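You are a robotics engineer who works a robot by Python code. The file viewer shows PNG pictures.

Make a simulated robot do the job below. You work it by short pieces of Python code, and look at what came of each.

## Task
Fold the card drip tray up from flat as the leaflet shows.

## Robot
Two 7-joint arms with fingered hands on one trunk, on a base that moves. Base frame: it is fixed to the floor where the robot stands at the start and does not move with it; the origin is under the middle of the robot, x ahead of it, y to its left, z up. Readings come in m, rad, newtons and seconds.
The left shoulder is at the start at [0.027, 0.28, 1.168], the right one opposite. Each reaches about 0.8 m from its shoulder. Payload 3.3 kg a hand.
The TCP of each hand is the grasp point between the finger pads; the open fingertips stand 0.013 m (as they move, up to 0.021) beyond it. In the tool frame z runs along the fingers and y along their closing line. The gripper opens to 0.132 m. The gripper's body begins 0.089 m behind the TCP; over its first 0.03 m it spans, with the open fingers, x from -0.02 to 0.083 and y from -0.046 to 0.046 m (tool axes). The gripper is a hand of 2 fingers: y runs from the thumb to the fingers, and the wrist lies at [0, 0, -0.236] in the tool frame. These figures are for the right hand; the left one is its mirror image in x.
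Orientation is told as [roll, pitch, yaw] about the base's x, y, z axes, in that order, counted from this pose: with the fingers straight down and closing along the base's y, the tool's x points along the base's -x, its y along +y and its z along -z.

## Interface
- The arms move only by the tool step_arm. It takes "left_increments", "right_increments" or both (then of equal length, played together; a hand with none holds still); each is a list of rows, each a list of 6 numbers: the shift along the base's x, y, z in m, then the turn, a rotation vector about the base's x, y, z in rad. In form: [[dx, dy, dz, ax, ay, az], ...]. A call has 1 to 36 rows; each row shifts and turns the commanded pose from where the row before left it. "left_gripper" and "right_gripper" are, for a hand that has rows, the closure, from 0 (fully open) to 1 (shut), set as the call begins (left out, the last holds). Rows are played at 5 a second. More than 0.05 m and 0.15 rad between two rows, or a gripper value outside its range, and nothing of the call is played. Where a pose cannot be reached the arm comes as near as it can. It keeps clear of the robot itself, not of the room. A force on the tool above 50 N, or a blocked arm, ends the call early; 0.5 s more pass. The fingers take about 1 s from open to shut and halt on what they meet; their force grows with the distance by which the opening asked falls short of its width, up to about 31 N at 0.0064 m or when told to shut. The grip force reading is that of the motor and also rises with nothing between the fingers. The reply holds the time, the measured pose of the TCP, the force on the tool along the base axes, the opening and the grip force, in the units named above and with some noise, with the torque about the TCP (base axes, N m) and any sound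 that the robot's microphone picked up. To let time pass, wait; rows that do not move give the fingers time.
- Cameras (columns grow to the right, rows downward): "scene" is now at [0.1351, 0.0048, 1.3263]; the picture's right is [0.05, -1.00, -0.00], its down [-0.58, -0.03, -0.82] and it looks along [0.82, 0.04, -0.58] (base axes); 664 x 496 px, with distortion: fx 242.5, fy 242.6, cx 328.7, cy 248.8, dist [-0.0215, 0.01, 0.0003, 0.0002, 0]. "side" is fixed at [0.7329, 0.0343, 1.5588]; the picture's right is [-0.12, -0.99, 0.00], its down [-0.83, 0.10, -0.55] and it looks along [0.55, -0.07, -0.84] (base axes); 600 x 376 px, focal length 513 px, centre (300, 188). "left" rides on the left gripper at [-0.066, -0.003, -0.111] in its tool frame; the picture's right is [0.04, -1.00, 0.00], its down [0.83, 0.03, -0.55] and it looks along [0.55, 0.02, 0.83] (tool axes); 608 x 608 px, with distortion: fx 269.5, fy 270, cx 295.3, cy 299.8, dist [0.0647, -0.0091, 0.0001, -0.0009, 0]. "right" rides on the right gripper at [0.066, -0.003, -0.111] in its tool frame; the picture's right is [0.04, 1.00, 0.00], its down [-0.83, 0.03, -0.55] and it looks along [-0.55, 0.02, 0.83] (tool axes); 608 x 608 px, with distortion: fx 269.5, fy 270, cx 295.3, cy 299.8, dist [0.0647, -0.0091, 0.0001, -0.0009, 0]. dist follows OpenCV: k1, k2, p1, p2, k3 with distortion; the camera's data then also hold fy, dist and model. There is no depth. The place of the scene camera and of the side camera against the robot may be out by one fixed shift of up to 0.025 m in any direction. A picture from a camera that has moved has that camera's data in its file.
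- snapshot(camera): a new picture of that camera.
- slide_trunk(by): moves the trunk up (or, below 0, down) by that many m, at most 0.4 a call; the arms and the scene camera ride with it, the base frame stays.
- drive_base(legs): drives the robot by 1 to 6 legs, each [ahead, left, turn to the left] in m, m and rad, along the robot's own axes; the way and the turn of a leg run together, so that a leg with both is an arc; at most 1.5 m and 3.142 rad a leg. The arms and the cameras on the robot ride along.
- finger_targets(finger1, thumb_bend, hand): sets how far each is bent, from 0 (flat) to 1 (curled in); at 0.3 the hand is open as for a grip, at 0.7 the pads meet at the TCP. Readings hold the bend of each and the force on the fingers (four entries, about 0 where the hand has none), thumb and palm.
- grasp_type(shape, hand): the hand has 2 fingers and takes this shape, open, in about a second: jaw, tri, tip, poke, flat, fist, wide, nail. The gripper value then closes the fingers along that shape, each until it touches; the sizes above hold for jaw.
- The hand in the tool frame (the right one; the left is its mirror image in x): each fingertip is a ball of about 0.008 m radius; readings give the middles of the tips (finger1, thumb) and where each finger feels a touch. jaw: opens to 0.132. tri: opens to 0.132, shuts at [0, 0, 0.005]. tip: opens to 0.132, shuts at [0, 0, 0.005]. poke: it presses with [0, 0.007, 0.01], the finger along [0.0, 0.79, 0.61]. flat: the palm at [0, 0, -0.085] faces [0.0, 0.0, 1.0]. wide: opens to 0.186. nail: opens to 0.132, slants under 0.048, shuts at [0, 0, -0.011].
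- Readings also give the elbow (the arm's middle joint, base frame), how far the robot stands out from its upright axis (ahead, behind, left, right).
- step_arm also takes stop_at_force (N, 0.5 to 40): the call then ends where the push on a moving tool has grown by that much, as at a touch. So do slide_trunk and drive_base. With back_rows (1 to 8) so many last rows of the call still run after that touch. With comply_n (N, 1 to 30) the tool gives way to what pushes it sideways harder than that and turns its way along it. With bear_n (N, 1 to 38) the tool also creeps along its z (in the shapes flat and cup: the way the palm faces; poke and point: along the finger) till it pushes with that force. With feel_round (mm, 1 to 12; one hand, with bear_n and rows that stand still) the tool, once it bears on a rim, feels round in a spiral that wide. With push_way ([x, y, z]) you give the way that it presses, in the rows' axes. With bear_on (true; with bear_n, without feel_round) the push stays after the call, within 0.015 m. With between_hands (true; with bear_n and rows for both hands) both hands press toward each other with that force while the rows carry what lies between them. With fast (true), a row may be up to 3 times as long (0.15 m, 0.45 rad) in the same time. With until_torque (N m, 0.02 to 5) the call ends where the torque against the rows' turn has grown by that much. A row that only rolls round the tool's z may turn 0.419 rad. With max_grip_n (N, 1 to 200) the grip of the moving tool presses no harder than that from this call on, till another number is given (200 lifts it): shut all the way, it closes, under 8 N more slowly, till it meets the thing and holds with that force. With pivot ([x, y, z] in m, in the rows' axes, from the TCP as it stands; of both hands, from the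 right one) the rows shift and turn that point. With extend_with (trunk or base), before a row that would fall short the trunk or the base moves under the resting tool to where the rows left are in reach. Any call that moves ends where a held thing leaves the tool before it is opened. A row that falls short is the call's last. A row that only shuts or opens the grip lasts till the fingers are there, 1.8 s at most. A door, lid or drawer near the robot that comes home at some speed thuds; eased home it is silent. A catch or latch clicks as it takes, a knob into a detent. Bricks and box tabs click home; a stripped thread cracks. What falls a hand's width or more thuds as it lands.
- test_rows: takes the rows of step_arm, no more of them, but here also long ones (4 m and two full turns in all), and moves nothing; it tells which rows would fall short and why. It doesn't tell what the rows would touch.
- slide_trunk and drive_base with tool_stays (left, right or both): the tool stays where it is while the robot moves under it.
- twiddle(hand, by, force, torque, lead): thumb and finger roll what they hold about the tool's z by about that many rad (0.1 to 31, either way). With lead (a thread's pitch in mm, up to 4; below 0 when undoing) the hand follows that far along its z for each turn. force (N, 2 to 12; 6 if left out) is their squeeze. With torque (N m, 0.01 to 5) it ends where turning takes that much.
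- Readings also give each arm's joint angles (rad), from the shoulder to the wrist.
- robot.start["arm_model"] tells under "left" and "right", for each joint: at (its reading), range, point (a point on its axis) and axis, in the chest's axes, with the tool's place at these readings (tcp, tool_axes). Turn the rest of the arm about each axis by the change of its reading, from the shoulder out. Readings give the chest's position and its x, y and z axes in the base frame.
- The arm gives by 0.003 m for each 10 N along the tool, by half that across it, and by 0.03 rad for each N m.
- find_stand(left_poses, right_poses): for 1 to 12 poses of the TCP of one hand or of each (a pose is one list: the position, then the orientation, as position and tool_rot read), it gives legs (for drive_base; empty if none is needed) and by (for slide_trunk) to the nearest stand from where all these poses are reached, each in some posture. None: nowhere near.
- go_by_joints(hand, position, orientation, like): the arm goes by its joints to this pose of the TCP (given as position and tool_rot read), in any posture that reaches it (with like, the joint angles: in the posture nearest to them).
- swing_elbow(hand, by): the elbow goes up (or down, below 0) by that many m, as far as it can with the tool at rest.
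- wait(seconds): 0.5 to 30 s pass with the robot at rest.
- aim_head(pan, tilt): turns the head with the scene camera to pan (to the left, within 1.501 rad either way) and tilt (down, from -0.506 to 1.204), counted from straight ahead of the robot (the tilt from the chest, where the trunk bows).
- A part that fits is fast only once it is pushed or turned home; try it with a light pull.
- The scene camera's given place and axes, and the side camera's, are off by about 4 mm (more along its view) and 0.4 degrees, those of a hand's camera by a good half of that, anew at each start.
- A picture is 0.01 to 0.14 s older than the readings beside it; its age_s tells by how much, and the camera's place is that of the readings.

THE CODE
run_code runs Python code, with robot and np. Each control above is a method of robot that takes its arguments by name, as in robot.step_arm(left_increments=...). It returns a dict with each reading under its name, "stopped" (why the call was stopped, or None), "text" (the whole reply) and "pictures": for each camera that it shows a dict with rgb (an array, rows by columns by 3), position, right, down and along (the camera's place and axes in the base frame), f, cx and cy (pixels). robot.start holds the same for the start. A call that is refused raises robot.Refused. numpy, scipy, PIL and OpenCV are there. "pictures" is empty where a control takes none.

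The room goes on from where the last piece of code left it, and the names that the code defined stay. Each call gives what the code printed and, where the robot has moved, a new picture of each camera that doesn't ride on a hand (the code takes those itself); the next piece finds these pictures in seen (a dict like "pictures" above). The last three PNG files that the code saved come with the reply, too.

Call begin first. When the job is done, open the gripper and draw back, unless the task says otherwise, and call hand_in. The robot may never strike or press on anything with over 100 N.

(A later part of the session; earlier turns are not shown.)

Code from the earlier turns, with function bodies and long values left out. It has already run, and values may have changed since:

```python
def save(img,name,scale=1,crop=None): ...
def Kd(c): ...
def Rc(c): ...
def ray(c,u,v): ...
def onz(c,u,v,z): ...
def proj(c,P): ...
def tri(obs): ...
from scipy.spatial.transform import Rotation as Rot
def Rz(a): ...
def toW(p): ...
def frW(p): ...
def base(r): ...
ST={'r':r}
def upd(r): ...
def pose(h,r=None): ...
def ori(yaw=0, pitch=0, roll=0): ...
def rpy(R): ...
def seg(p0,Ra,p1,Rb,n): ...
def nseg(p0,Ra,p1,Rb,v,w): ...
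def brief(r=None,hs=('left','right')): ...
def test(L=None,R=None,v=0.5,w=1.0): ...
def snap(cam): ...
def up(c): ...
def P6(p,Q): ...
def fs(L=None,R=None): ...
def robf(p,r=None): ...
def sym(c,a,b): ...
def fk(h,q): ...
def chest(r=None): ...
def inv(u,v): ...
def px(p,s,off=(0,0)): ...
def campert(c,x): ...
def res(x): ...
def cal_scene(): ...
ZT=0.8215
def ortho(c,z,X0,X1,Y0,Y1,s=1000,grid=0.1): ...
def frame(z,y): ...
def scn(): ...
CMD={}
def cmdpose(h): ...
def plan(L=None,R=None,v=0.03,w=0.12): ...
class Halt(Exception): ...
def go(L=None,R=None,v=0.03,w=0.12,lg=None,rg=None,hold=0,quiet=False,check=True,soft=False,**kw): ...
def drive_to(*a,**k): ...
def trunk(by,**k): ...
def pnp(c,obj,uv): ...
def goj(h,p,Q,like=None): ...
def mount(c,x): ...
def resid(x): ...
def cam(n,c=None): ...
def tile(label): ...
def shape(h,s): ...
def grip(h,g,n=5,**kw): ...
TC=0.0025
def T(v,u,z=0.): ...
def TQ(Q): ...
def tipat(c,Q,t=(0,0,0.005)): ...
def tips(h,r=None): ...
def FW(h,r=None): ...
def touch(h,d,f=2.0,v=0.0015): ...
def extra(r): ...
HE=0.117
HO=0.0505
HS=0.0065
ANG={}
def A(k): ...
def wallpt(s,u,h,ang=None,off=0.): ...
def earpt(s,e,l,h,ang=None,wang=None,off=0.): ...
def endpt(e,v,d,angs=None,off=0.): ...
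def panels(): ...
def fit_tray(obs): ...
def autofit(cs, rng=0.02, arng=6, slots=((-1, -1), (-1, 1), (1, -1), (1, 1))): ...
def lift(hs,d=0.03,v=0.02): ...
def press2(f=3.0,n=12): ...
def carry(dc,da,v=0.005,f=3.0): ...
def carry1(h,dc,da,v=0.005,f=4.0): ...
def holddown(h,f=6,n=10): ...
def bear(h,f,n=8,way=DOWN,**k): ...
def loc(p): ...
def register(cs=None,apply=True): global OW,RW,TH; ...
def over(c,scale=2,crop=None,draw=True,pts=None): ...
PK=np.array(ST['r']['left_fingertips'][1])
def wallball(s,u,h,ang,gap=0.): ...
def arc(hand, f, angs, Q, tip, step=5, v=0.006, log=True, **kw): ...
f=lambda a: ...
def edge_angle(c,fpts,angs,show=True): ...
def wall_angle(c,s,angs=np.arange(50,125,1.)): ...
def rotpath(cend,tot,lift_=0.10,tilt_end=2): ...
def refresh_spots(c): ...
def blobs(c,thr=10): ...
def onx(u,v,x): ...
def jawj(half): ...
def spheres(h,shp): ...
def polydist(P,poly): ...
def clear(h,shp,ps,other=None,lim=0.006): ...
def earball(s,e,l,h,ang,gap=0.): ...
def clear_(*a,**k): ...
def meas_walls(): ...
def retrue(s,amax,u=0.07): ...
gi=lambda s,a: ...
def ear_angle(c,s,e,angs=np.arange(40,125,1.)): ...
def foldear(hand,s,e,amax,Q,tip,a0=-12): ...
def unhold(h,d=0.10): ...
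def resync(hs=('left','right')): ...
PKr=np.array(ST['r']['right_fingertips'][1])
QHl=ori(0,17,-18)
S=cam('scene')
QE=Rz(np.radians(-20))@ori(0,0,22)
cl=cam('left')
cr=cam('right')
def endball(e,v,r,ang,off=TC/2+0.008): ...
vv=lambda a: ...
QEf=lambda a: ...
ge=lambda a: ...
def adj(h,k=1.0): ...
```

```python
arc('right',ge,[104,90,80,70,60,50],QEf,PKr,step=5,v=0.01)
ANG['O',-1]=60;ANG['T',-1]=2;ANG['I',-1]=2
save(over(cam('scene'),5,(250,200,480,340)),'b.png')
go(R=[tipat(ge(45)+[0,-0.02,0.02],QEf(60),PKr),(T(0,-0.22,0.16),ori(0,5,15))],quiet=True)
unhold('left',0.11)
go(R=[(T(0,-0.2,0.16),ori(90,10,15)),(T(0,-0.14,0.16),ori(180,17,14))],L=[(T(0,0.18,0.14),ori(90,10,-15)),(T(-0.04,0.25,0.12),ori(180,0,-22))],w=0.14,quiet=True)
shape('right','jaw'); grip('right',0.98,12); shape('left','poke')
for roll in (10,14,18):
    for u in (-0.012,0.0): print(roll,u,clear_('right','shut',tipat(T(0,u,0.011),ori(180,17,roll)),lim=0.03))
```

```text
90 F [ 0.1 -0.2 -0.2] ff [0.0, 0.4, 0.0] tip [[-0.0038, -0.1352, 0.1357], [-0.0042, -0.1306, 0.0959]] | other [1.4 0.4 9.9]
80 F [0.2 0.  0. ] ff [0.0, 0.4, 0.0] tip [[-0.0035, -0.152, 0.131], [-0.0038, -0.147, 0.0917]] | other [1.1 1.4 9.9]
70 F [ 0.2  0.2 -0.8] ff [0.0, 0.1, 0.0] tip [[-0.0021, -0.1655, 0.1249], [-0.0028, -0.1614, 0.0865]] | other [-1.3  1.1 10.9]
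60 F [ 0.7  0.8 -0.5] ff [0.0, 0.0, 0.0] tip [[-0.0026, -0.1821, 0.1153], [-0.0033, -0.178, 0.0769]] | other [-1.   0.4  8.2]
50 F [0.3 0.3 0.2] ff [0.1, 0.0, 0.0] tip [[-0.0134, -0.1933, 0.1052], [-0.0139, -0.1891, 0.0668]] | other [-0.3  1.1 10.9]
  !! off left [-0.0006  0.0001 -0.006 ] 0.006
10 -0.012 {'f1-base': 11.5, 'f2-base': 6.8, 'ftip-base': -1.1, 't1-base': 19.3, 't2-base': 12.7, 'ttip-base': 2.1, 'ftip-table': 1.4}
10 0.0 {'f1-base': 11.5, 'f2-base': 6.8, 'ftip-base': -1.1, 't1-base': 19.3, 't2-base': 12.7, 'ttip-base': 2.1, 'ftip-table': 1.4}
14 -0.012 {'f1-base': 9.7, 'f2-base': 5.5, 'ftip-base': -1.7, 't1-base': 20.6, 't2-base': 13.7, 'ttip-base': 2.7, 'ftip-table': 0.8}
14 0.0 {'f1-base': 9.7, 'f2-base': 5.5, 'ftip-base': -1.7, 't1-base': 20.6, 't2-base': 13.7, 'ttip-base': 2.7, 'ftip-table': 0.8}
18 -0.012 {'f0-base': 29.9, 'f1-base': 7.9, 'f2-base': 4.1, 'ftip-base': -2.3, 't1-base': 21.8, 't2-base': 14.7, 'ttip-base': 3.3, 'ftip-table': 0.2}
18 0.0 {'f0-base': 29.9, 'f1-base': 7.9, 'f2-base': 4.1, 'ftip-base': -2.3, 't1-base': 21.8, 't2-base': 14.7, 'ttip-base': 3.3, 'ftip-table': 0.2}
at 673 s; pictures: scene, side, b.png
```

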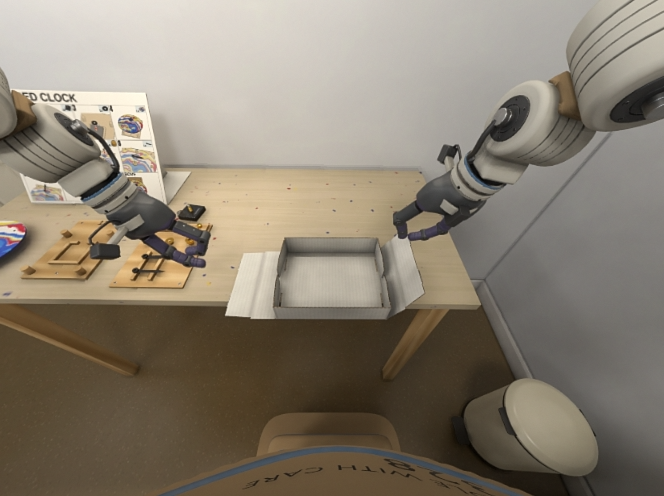

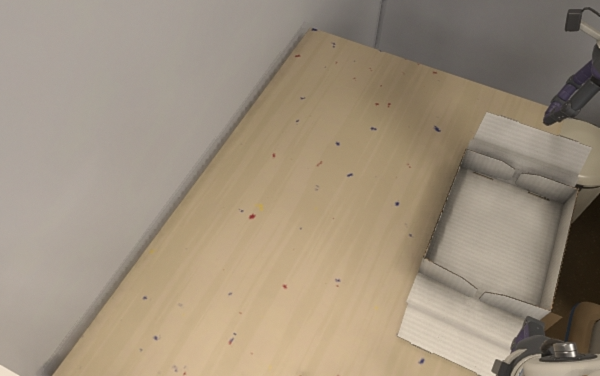

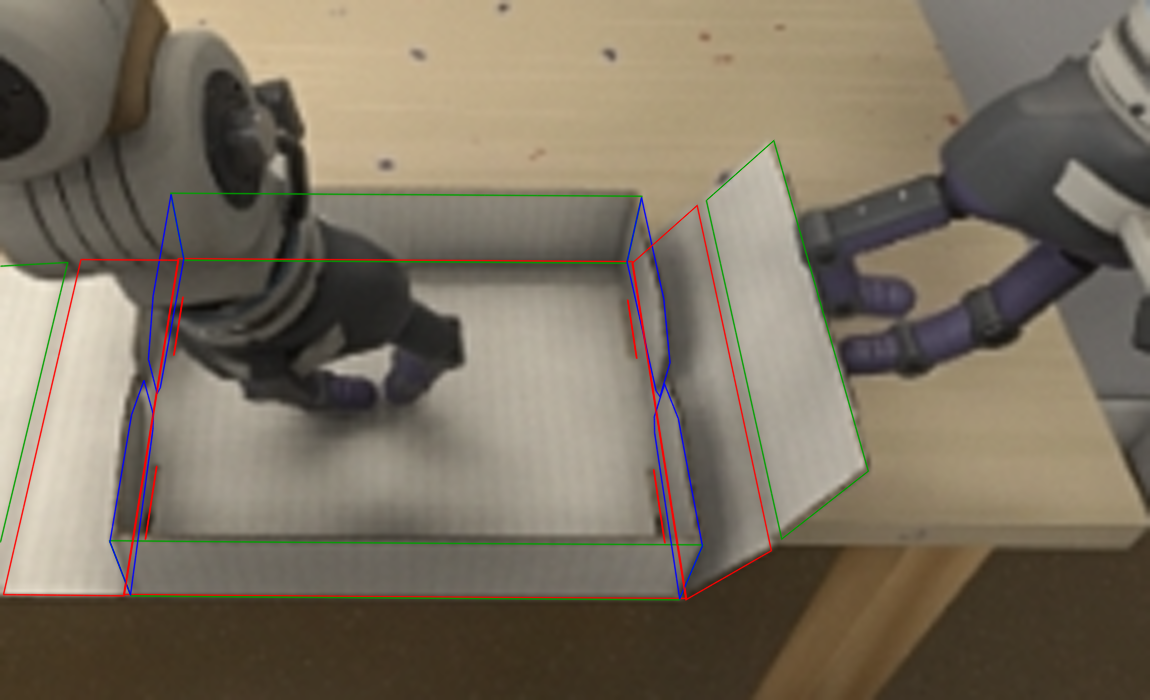

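```python
S=cam('scene'); autofit([S,cam('side')],0.004,1.5)
QH=ori(180,17,17)
go(R=[tipat(T(0,-0.03,0.15),QH),tipat(T(0,-0.016,0.018),QH)],v=0.02,quiet=True)
holddown('right',10,10)
QEl=Rz(np.radians(20))@ori(180,0,-22)
go(L=tipat(T(-0.085,0.255,0.06),QEl,PK),quiet=True,hold=2)
go(L=[tipat(T(-0.080,0.250,0.03),QEl,PK),tipat(T(-0.078,0.250,-0.016),QEl,PK)],v=0.01,quiet=True,stop_at_force=5)
go(L=[tipat(T(-0.075,0.212,-0.016),QEl,PK)],v=0.008,quiet=True,hold=1,stop_at_force=5); print(loc(tips('left')))
QElf=lambda a:Rz(np.radians(np.interp(a,[18,55],[20,0])))@ori(180,0,-22)
gl=lambda a:endball(1,vv(a),0.094,a)
arc('left',gl,[-4,8,20,45],QElf,PK,step=4,stop_at_force=8)
ANG['O',1]=35;ANG['T',1]=7;ANG['I',1]=7
save(np.hstack([over(cam('left'),1.3),over(cam('right'),1.3)]),'a.png')
```

```text
tray [0.045  0.3475] -0.08 score 780
 r p[0.0431 0.3333 0.837 ] z[ 0.29  0.28 -0.91] y[ 0.   -0.96 -0.3 ] F[-1.4  0.4 13.6] op0.0024 gf0.2 ff[14.0, 0.0, 0.1, 0.0] el[-0.07  0.07  1.22]
 t 678.6 stopped None {'right_touch': [[-0.0044, 0.0048, 0.0134], None]}
[[-0.0783  0.2188  0.0258]
 [-0.0768  0.2139 -0.0141]]
8 F [ 0.2 -0.2 -0.5] ff [0.0, 0.3, 0.0] tip [[-0.0778, 0.2193, 0.0469], [-0.0762, 0.2144, 0.007]] | other [1.1 0.  9.1]
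20 F [-0.2  0.7 -0.6] ff [0.1, 0.7, 0.0] tip [[-0.0736, 0.2157, 0.0666], [-0.0722, 0.2107, 0.0267]] | other [ 0.8 -1.7 11.5]
45 F [-1.2  1.1 -0.1] ff [0.0, 0.9, 0.0] tip [[-0.0252, 0.1974, 0.1018], [-0.025, 0.1921, 0.0619]] | other [-0.7 -0.5  9.4]
code54:11: RuntimeWarning: invalid value encountered in cast
  def f(Q): return np.round(((proj(c,frW(Q))-[x0,y0]+0.5)*scale-0.5)*16).astype(np.int32)
at 693 s; pictures: scene, side, a.png
```

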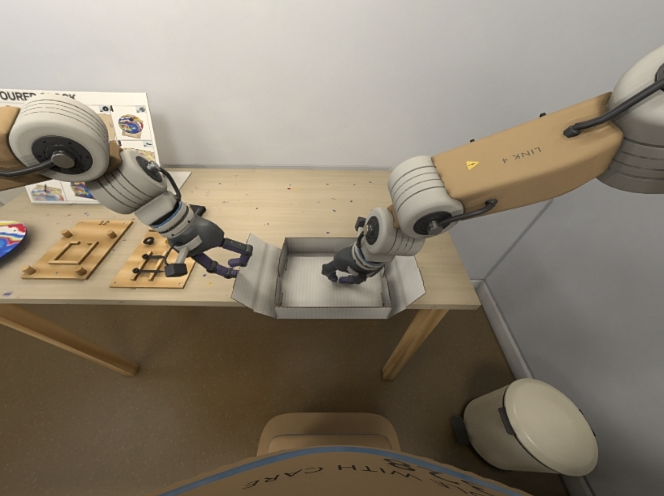

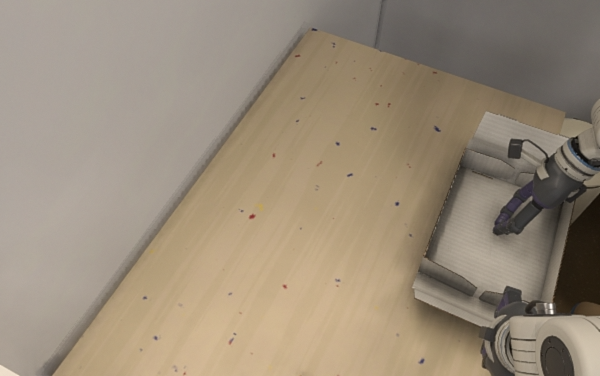

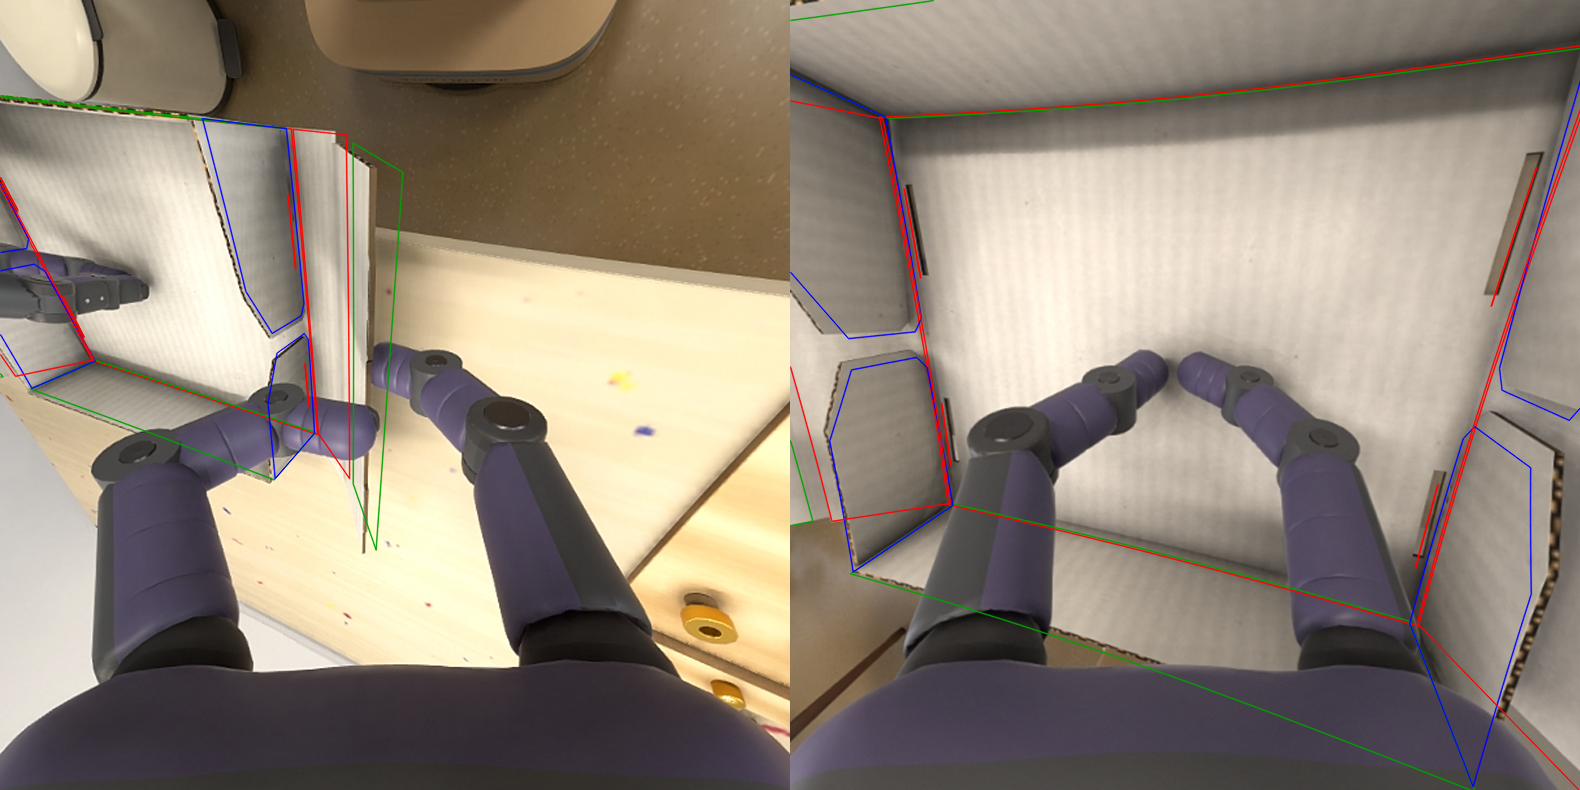

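```python
arc('left',gl,[45,85,98,104],QElf,PK,step=4,stop_at_force=8)
ANG['O',1]=90;ANG['T',1]=10;ANG['I',1]=10
save(np.hstack([over(cam('left'),1.3),over(cam('right'),1.3)]),'a.png')
arc('left',gl,[104,52],QElf,PK,step=6,v=0.012,log=False)
ANG['O',1]=60;ANG['T',1]=2;ANG['I',1]=2
go(L=[tipat(gl(48)+[0,0.03,0.0],QElf(60),PK),tipat(T(0,0.27,0.13),ori(180,5,-30))],quiet=True)
shape('left','jaw')
GT={}
for g in (0.45,0.55,0.65,0.75,0.85,0.92):
    r=grip('left',g,6); GT[g]=np.array(r['left_fingertips']); print(g,GT[g].tolist(),r['left_opening'])
grip('left',0.5,4)
```

```text
85 F [-0.1 -0.4  0.4] ff [0.0, 0.7, 0.0] tip [[-0.0048, 0.1424, 0.1357], [-0.0051, 0.1372, 0.0958]] | other [-0.5 -2.6 11.2]
98 F [-0.6  1.1  0.4] ff [0.0, 0.5, 0.1] tip [[-0.0048, 0.1201, 0.1381], [-0.0052, 0.1149, 0.0982]] | other [ 0.1 -1.5 10.6]
104 F [-0.7  1.   0.5] ff [0.0, 1.2, 0.0] tip [[-0.0043, 0.1116, 0.1371], [-0.0047, 0.1064, 0.0972]] | other [-0.1 -1.5 11. ]
0.45 [[0.0002, 0.0438, 0.0057], [0.0001, -0.0447, 0.0052]] 0.0729
0.55 [[0.0005, 0.0369, 0.0054], [0.0004, -0.0377, 0.004]] 0.0596
0.65 [[-0.0001, 0.0298, 0.0046], [-0.0006, -0.0319, 0.0047]] 0.0467
0.75 [[0.0005, 0.0232, 0.0047], [0.0, -0.0249, 0.0051]] 0.0326
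0.85 [[0.0002, 0.0185, 0.0052], [-0.0002, -0.0173, 0.0044]] 0.0204
0.92 [[-0.0005, 0.0129, 0.0046], [0.0006, -0.0142, 0.0045]] 0.0102
at 720 s; pictures: scene, side, a.png
```

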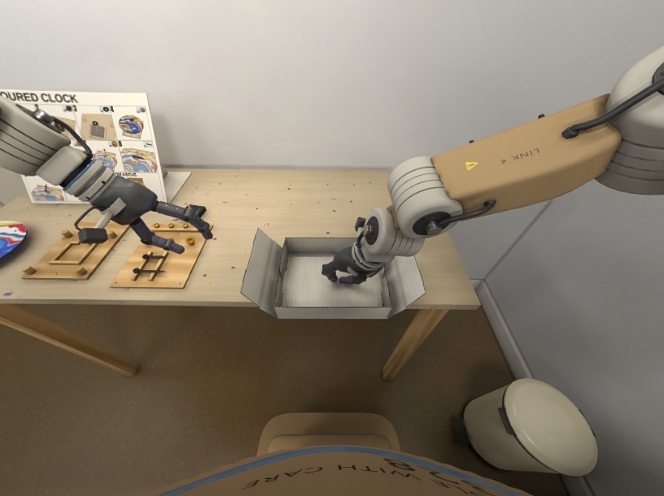

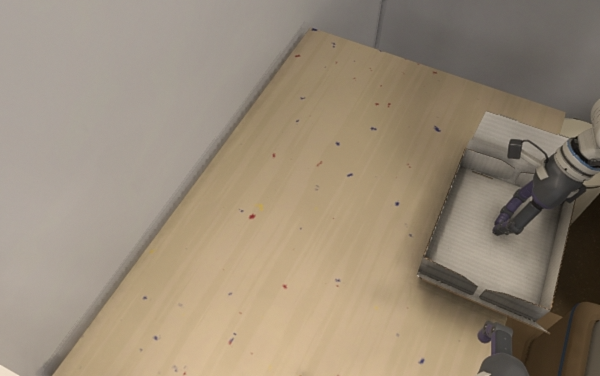

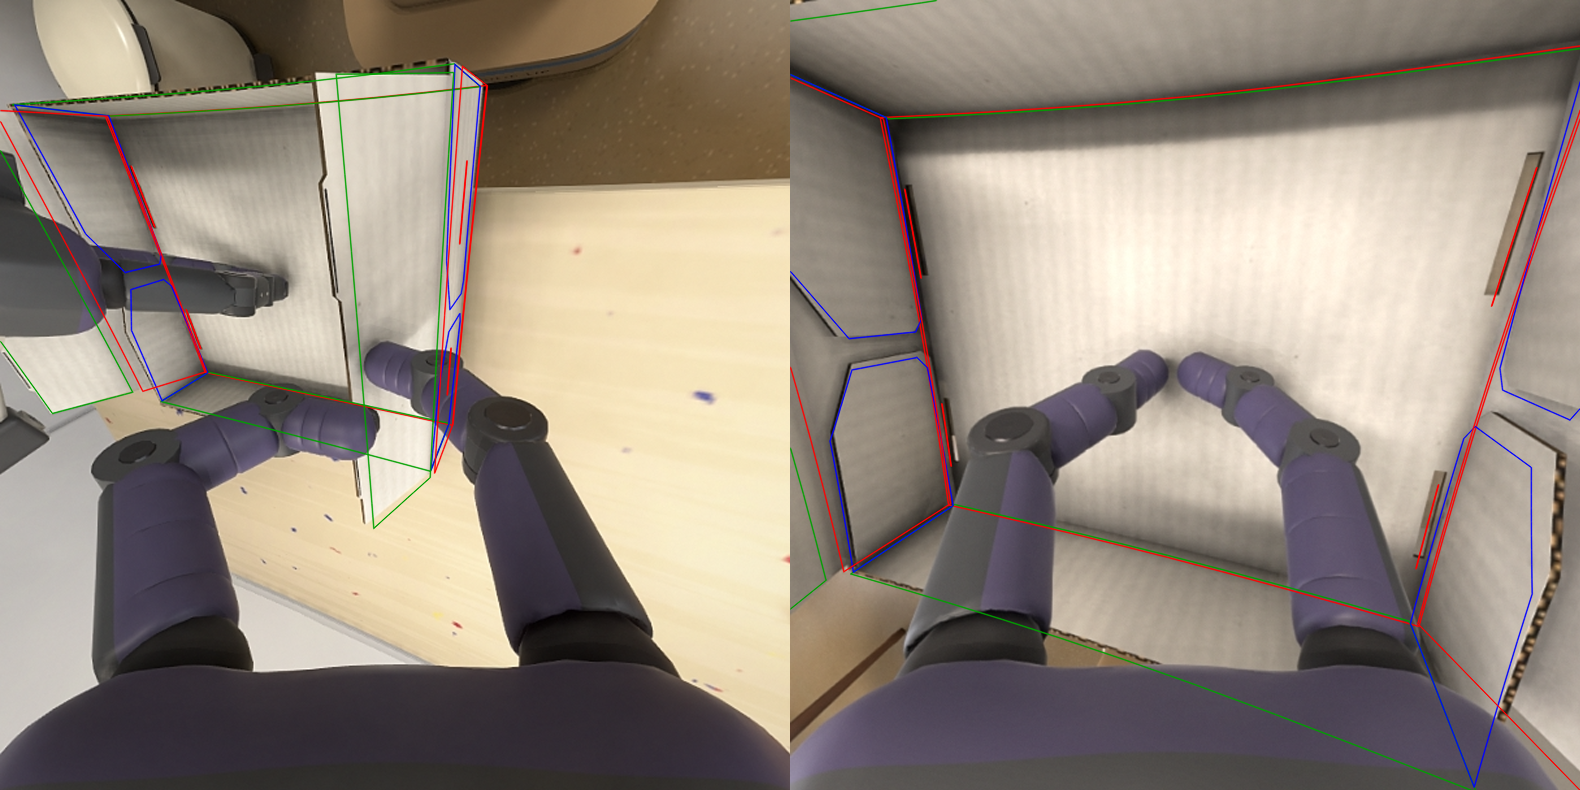

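```python
def g_of(D): return float(np.clip(1-(D-0.015)/0.133,0,1))
def rollpose(e,al,be,v0=0.0,gap=0.0005,pitch=8):
    r=np.interp(be,[100,180],[0.038,0.031])
    I=endpt(e,v0,HO+HS+r,(al,be/2,be/2),TC/2+0.008)
    zO=np.interp(be,[90,130,180],[0.027,0.028,0.023]); O=np.array([v0,e*(HE+TC/2+0.008+gap),zO])
    if be<90:
        I9=endpt(e,v0,HO+HS+r,(90,45,45),TC/2+0.008); O9=np.array([v0,e*(HE+TC/2+0.008+gap),0.027]); O=I+(O9-I9)
    y=(I-O); D=np.linalg.norm(y); y/=D
    z=np.array([0,0,-1.]); z=z-y*(z@y); z/=np.linalg.norm(z)
    Q=frame(z,y); Q=Rot.from_rotvec(y*np.radians(pitch)*e).as_matrix()@Q
    return (T(*((I+O)/2))-TQ(Q)@[0,0,0.005],TQ(Q)),D,np.degrees(np.arcsin(y[2]))
hp=pose('right')
for al,be in [(52,4),(60,4),(75,10),(90,20),(90,50),(90,75),(90,90),(90,105),(90,120),(90,140),(90,160),(90,180)]:
    ANG['O',1]=al;ANG['T',1]=ANG['I',1]=be/2
    ps,D,psi=rollpose(1,al,be); print(al,be,'D',round(D,4),'psi',round(psi),ps[1][:,2].round(2),clear_('left',D/2,ps,('right','shut',hp),lim=0.004))
ANG['O',1]=60;ANG['T',1]=ANG['I',1]=2
test(L=[rollpose(1,al,be)[0] for al,be in [(52,4),(90,20),(90,90),(90,140),(90,180)]])
```

```text
52 4 D 0.065 psi 36 [ 0.14 -0.59 -0.8 ] {'f1-I1': -0.9, 'f2-I1': -5.7, 'ftip-I1': -4.1}
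60 4 D 0.065 psi 36 [ 0.14 -0.59 -0.8 ] {'f1-I1': 0.7, 'f2-I1': -3.8, 'ftip-I1': -2.9}
75 10 D 0.065 psi 36 [ 0.14 -0.59 -0.8 ] {'f2-I1': 1.1, 'ftip-I1': -0.0}
90 20 D 0.065 psi 36 [ 0.14 -0.59 -0.8 ] {'ftip-I1': -0.0}
90 50 D 0.065 psi 36 [ 0.14 -0.59 -0.8 ] {'ftip-I1': -0.0}
90 75 D 0.065 psi 36 [ 0.14 -0.59 -0.8 ] {'ftip-I1': 0.0}
90 90 D 0.065 psi 36 [ 0.14 -0.59 -0.8 ] {'ttip-E-11': 3.5, 'ttip-E11': 3.3, 'ttip-O1': 0.5, 'ftip-I1': -0.0}
90 105 D 0.0602 psi 27 [ 0.14 -0.45 -0.88] {'ttip-E-11': 3.5, 'ttip-E11': 3.3, 'ttip-O1': 0.5, 'ftip-I1': 0.0}
90 120 D 0.0542 psi 18 [ 0.14 -0.31 -0.94] {'ttip-E-11': 3.5, 'ttip-E11': 3.3, 'ttip-O1': 0.5, 'ftip-I1': 0.0}
90 140 D 0.0456 psi 8 [ 0.14 -0.14 -0.98] {'ttip-E-11': 3.5, 'ttip-E11': 3.3, 'ttip-O1': 0.5, 'ftip-I1': 0.0}
90 160 D 0.036 psi 0 [ 0.14 -0.01 -0.99] {'ttip-E-11': 3.5, 'ttip-E11': 3.3, 'ttip-O1': 0.5, 'ftip-I1': -0.0}
90 180 D 0.0256 psi -5 [ 0.14  0.09 -0.99] {'ttip-E-11': 3.5, 'ttip-E11': 3.3, 'ttip-O1': 0.5, 'ftip-I1': -0.0}
every row is in reach
left fingertips at the last pose, as now bent (base frame): [[1.009, -0.283, 0.841], [0.942, -0.238, 0.848]]
at 720 s; pictures: scene, side
```

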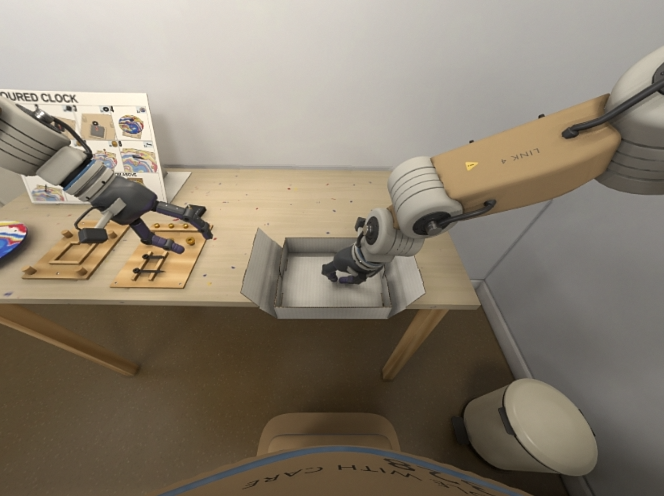

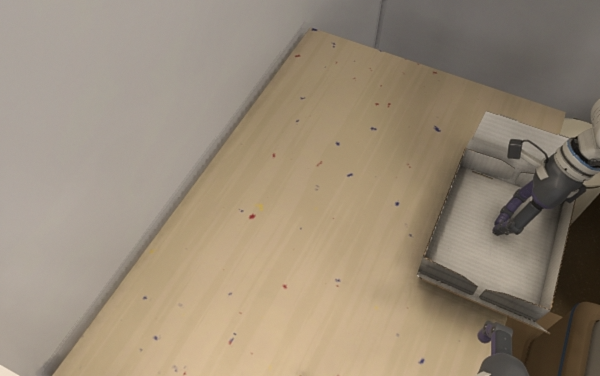

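```python
def rep(h,tag=''):
    r=ST['r']; o='left' if h=='right' else 'right'
    snd=[l for l in r['text'].split('\n') if 'sound' in l or 'click' in l or 'heard' in l]
    print(tag,'F',FW(h).round(1),'ff',[r[h+'_finger forces'][i] for i in (0,4)],'op',r[h+'_opening'],'tips',loc(tips(h))[:,1:].round(4).tolist(),'| other',FW(o).round(1),snd)
ps,D,_=rollpose(1,50,4)
go(L=[(ps[0]+[0,0.02,0.03],ps[1]),(ps[0]+[0,0.006,0],ps[1])],lg=g_of(D),v=0.015,hold=2,quiet=True); adj('left',0.7)
seq=[(50,4),(58,4),(66,6),(74,10),(82,14),(90,20)]
go(L=[rollpose(1,*x)[0] for x in seq],v=0.007,hold=1,quiet=True,stop_at_force=8); rep('left',20)
for b0,b1 in ((20,50),(50,70),(70,86)):
    go(L=[rollpose(1,90,b)[0] for b in np.linspace(b0,b1,5)[1:]],v=0.005,hold=2,quiet=True,stop_at_force=8); rep('left',b1)
ANG['O',1]=90;ANG['T',1]=ANG['I',1]=43
save(np.hstack([over(cam('left'),1.3),over(cam('right'),1.3)]),'a.png'); save(over(cam('scene'),5,(200,190,430,330)),'b.png')
```

```text
20 F [0.2 1.2 0. ] ff [1.0, 0.1] op 0.0499 tips [[0.1111, 0.0976], [0.1614, 0.0574]] | other [ 0.9 -1.1 10.9] []
50 F [-0.2  1.7  0.8] ff [1.6, 0.0] op 0.0499 tips [[0.0895, 0.0901], [0.1425, 0.0502]] | other [-0.1 -0.7  8.4] []
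70 F [0.7 1.7 1.7] ff [1.7, 0.1] op 0.0496 tips [[0.0793, 0.0785], [0.1325, 0.0394]] | other [ 1.3 -1.2  9.7] []
86 F [-0.7 -0.8  1.6] ff [1.6, 0.2] op 0.0509 tips [[0.072, 0.0692], [0.1265, 0.0285]] | other [ 1.3 -1.1  9.8] []
at 732 s; pictures: scene, side, a.png, b.png
```

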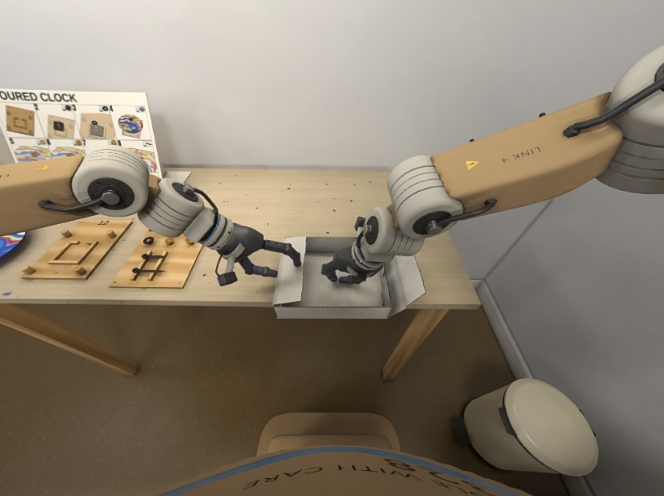

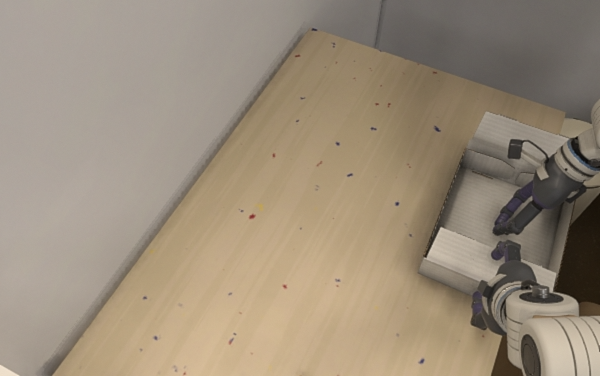

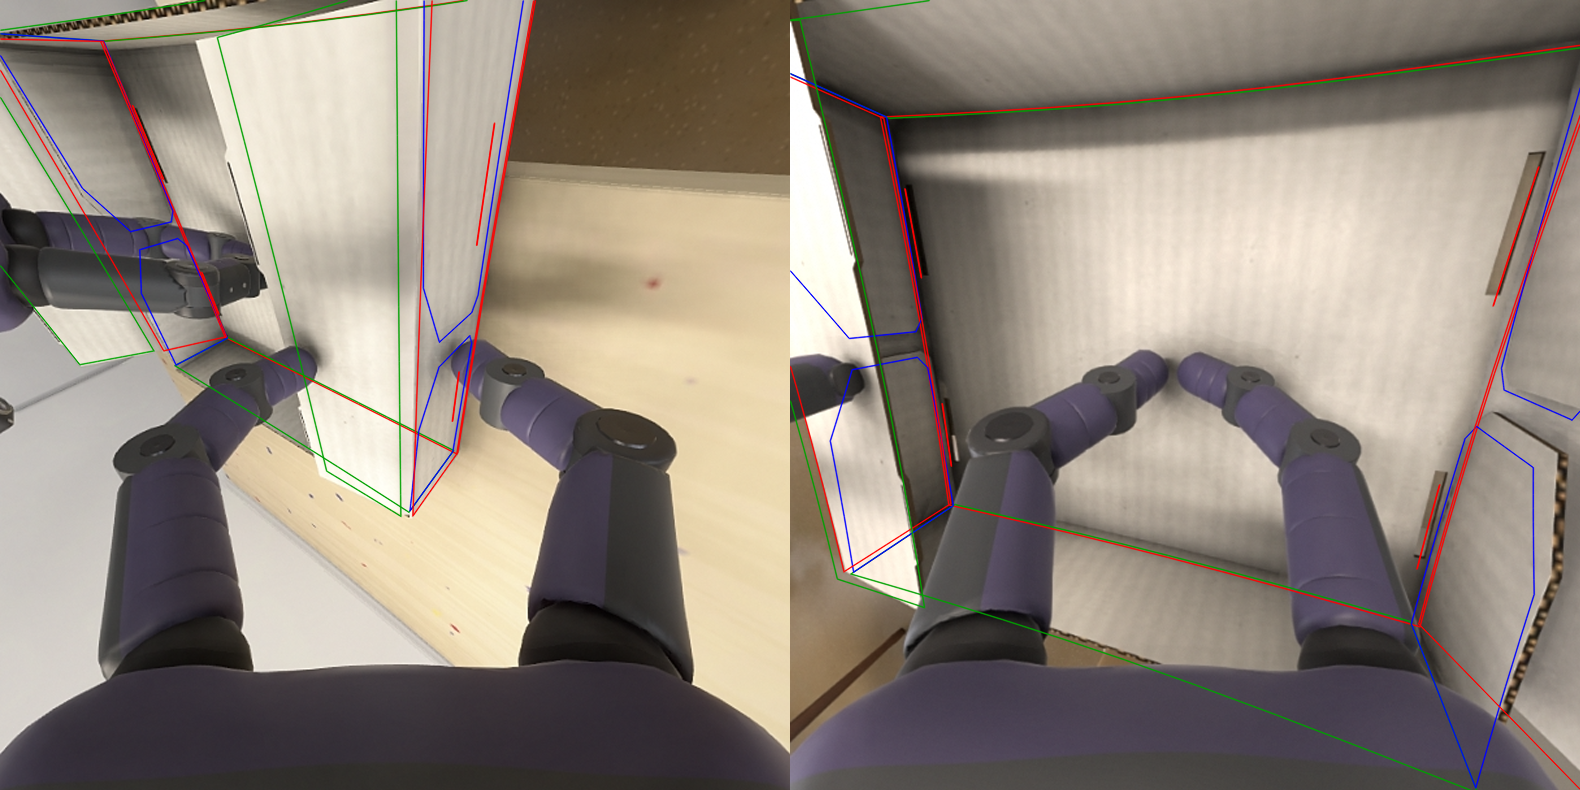

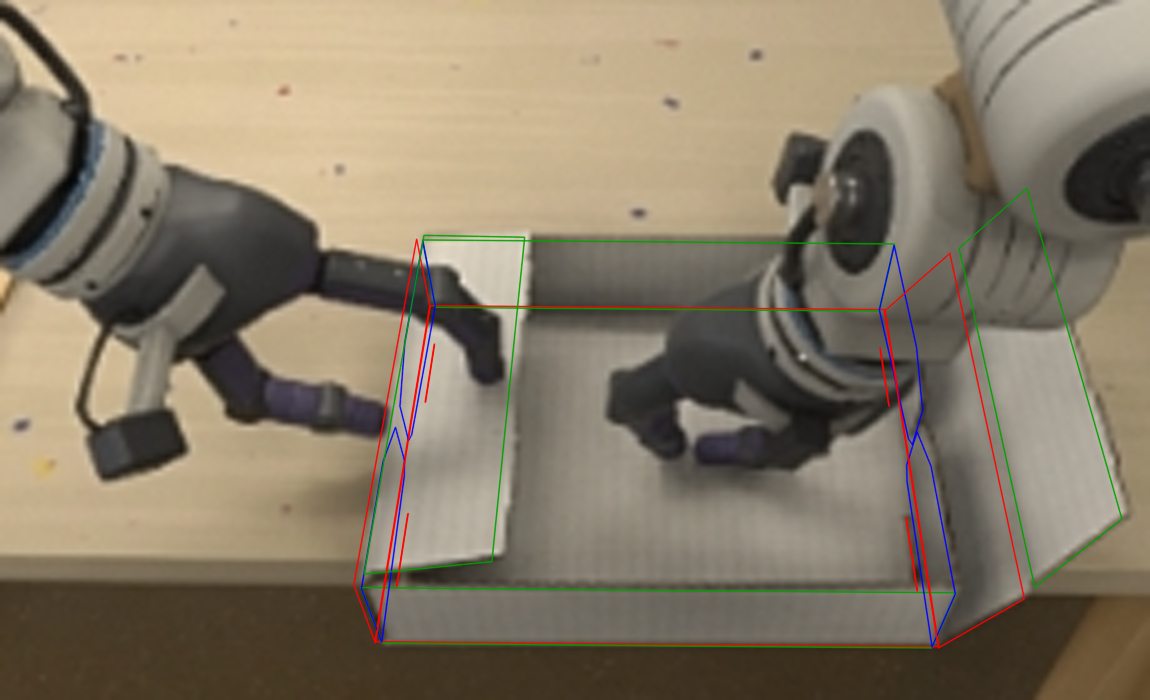

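```python
def rollstep(h,e,b,fmax=8):
    k=h[0].upper(); ps,D,_=rollpose(e,90,b)
    r=go(**{k:ps},v=0.004,w=0.06,quiet=True,stop_at_force=fmax)
    if r['stopped']: rep(h,f'{b} STOP'); return False
    r=go(**{k:ps,h[0]+'g':g_of(D)},hold=3,quiet=True,check=False); rep(h,b)
    ANG['O',e]=90;ANG['T',e]=ANG['I',e]=b/2
    return max(r[h+'_finger forces'][0],r[h+'_finger forces'][4])<fmax
for b in (102,114,126,138):
    if not rollstep('left',1,b): break
save(np.hstack([over(cam('left'),1.3),over(cam('right'),1.3)]),'a.png'); save(over(cam('scene'),5,(200,190,430,330),draw=False),'b.png')
```

```text
102 F [-0.5  0.4  0.6] ff [0.9, 0.1] op 0.0466 tips [[0.0719, 0.0576], [0.1272, 0.0275]] | other [ 0.7 -1.2  9.1] []
114 F [-0.4 -0.1  0.7] ff [1.1, 0.0] op 0.042 tips [[0.0707, 0.0494], [0.1257, 0.0282]] | other [ 0.3 -0.1 10.1] []
126 F [ 0.1 -0.4  1.3] ff [0.9, 0.1] op 0.0363 tips [[0.0731, 0.0401], [0.1266, 0.0276]] | other [ 1.4 -1.1 11.1] []
138 F [-1.1 -0.4  1.9] ff [1.5, 0.0] op 0.031 tips [[0.0781, 0.0337], [0.1258, 0.0258]] | other [1.3 2.8 9.6] []
at 742 s; pictures: scene, side, a.png, b.png
```

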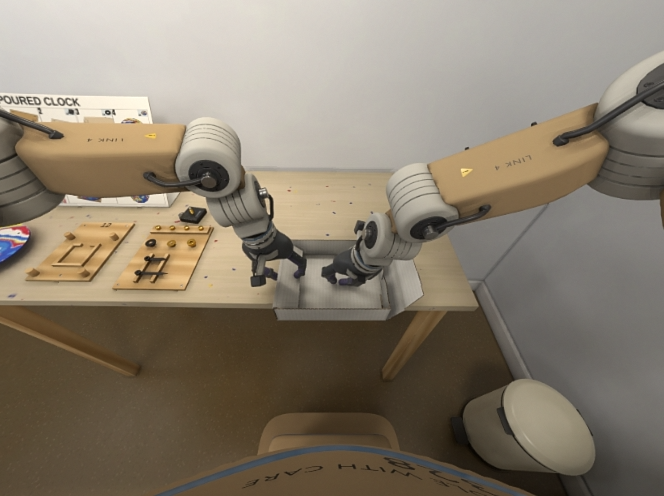

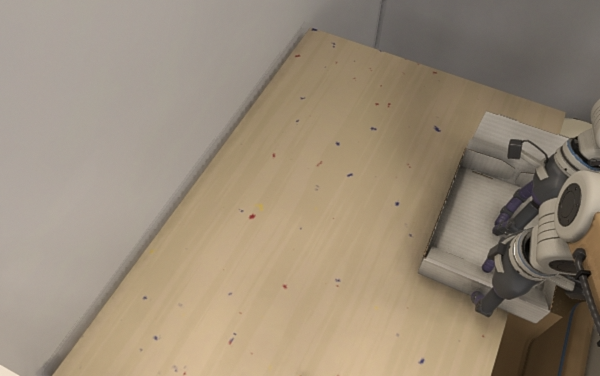

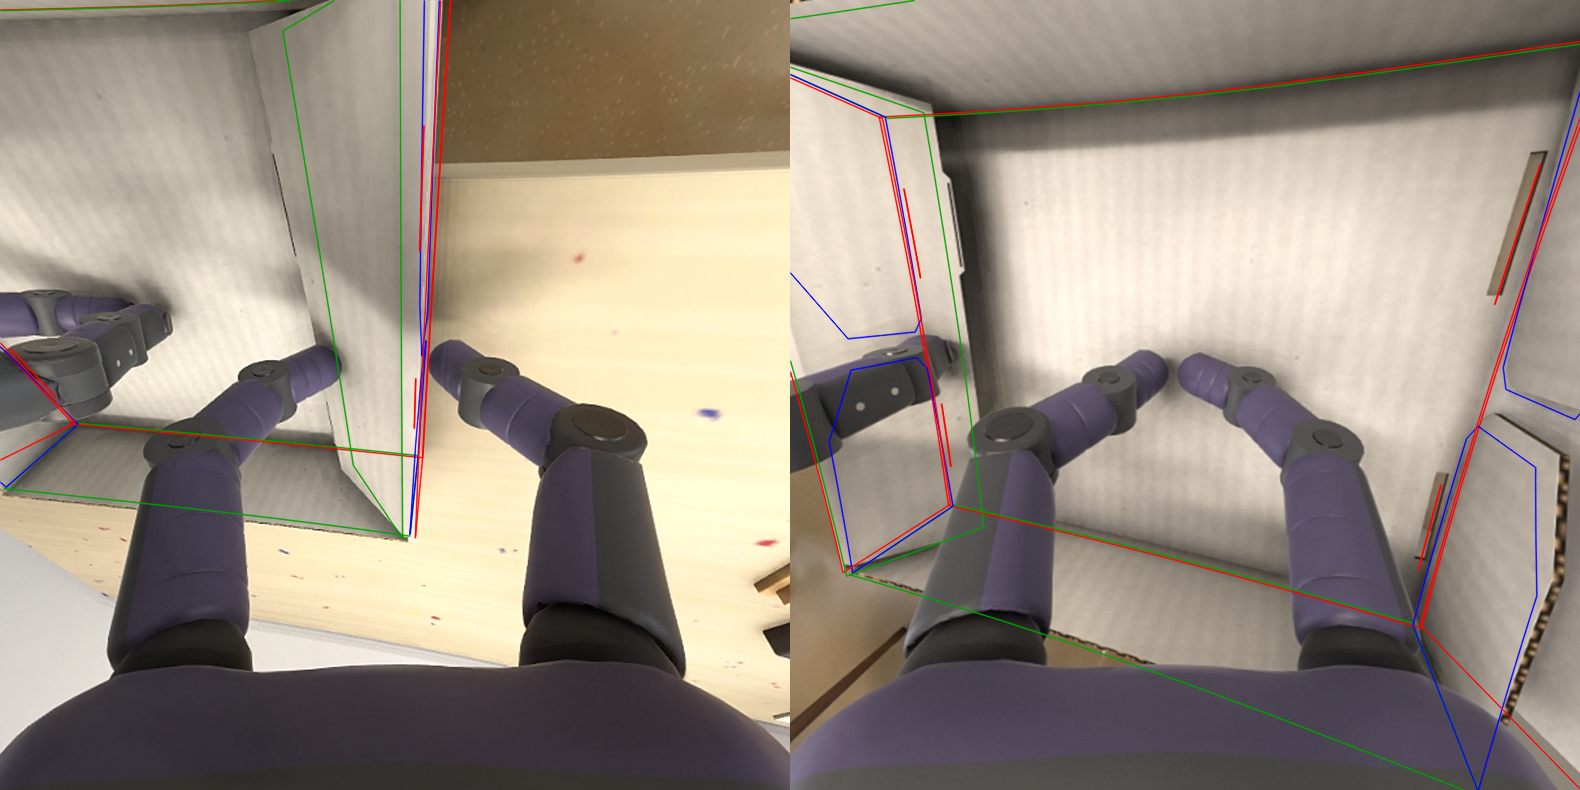

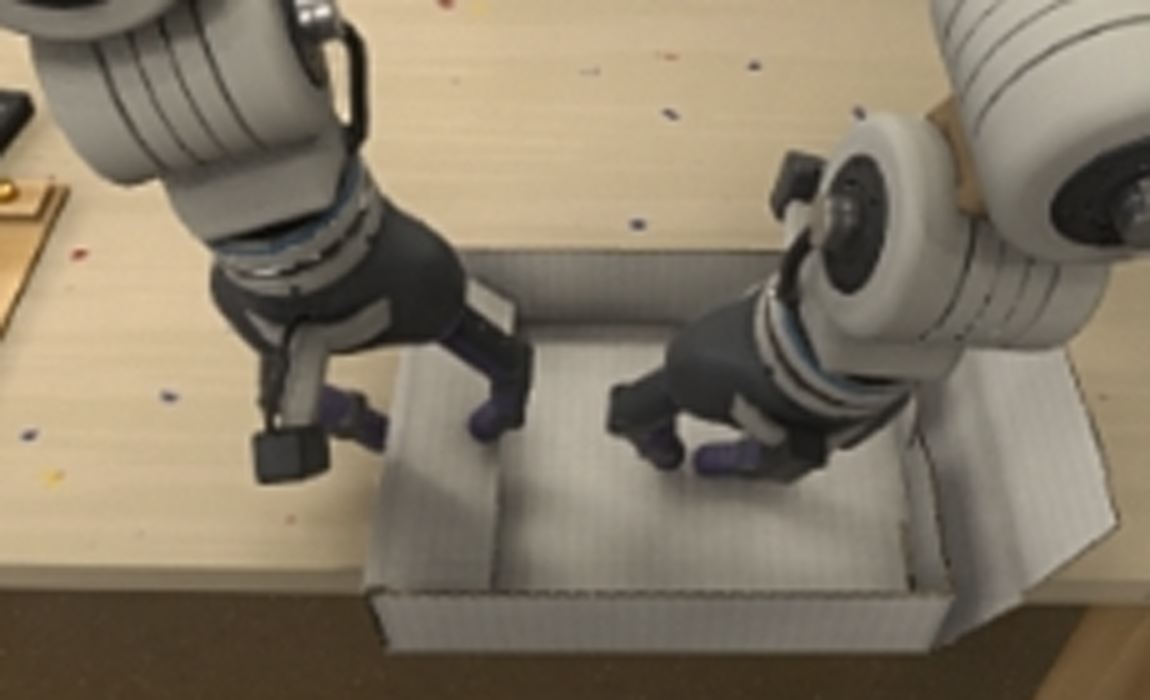

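```python
for b in (150,160,170,180):
    if not rollstep('left',1,b,10): break
print(ST['r']['text'].split('head pan')[1])
save(np.hstack([over(cam('left'),1.3,draw=False),over(cam('right'),1.3,draw=False)]),'a.png'); save(over(cam('scene'),5,(200,190,430,330),draw=False),'b.png')
```

```text
150 F [-0.5 -0.2  0.6] ff [1.9, 1.0] op 0.0234 tips [[0.0862, 0.028], [0.1236, 0.0262]] | other [ 1.  -0.2 10.8] []
  >> stopped in row 2 (left hand): the held thing left the tool; the commanded pose is now the measured one
160 STOP F [-0.1 -0.7  1.4] ff [1.5, 0.1] op 0.0255 tips [[0.0849, 0.0255], [0.1291, 0.0241]] | other [0.6 0.9 9.5] []
, tilt: [-0.002, 0.85]
stopped in row 2 (left hand): the held thing left the tool; the commanded pose is now the measured one
at 746 s; pictures: scene, side, a.png, b.png
```

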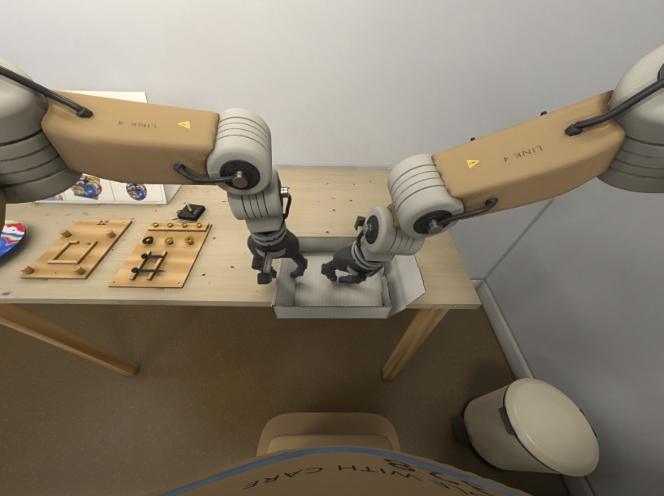

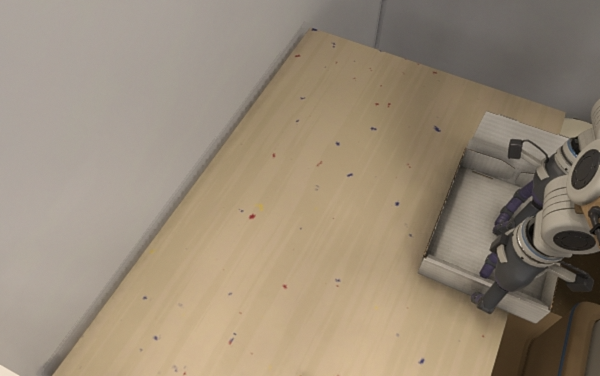

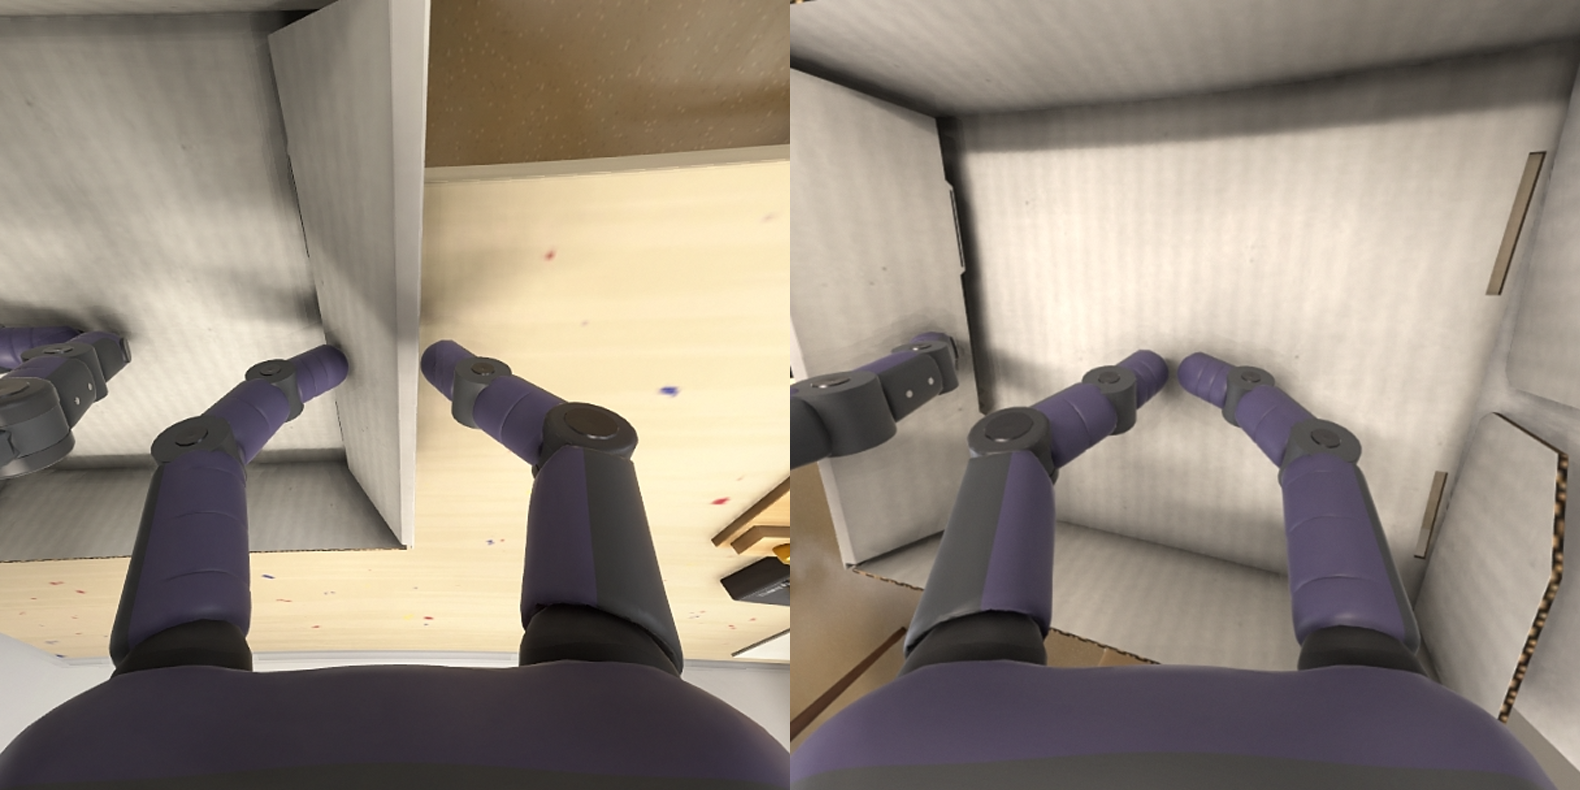

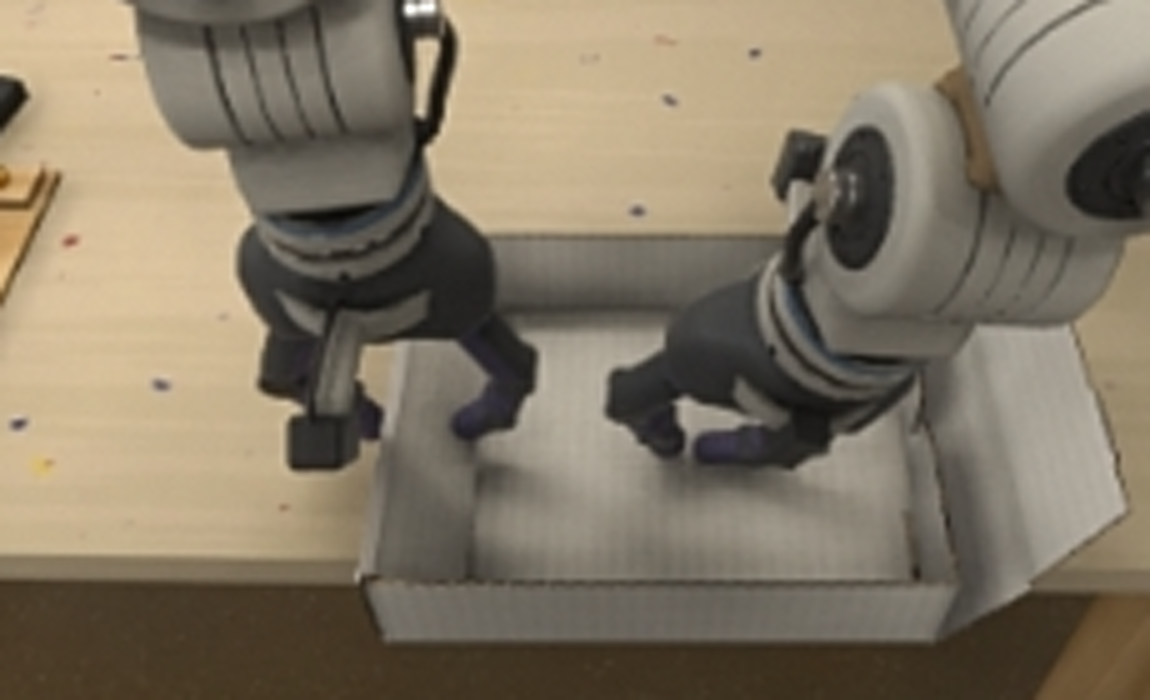

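```python
def rollclose(h,e,b,g=None,**k):
    ps,D,_=rollpose(e,90,b); g=g_of(D) if g is None else g
    r=go(**{h[0].upper():ps,h[0]+'g':g},v=0.003,w=0.06,hold=3,quiet=True,check=False,soft=True,**k); rep(h,f'{b} g{g:.2f}')
    ANG['O',e]=90;ANG['T',e]=ANG['I',e]=b/2; return r
for b in (160,170,180):
    r=rollclose('left',1,b)
    if max(r['left_finger forces'])>12: break
print(ST['r']['text'].split('head pan')[1])
save(np.hstack([over(cam('left'),1.3,draw=False),over(cam('right'),1.3,draw=False)]),'a.png'); save(over(cam('scene'),5,(200,190,430,330),draw=False),'b.png')
```

```text
160 g0.84 F [ 0.3 -0.3  0.4] ff [3.0, 3.4] op 0.0183 tips [[0.0948, 0.0251], [0.1235, 0.0243]] | other [ 0.5  0.6 10.5] []
170 g0.88 F [-0.4 -1.4  4.5] ff [7.4, 5.2] op 0.017 tips [[0.0959, 0.0237], [0.1225, 0.0253]] | other [ 1.6 -0.5 11.7] []
180 g0.92 F [-1.7 -5.9  4.9] ff [18.4, 11.4] op 0.0155 tips [[0.0965, 0.0235], [0.1226, 0.0261]] | other [1.1 1.9 9.7] []
, tilt: [-0.002, 0.85]
at 749 s; pictures: scene, side, a.png, b.png
```

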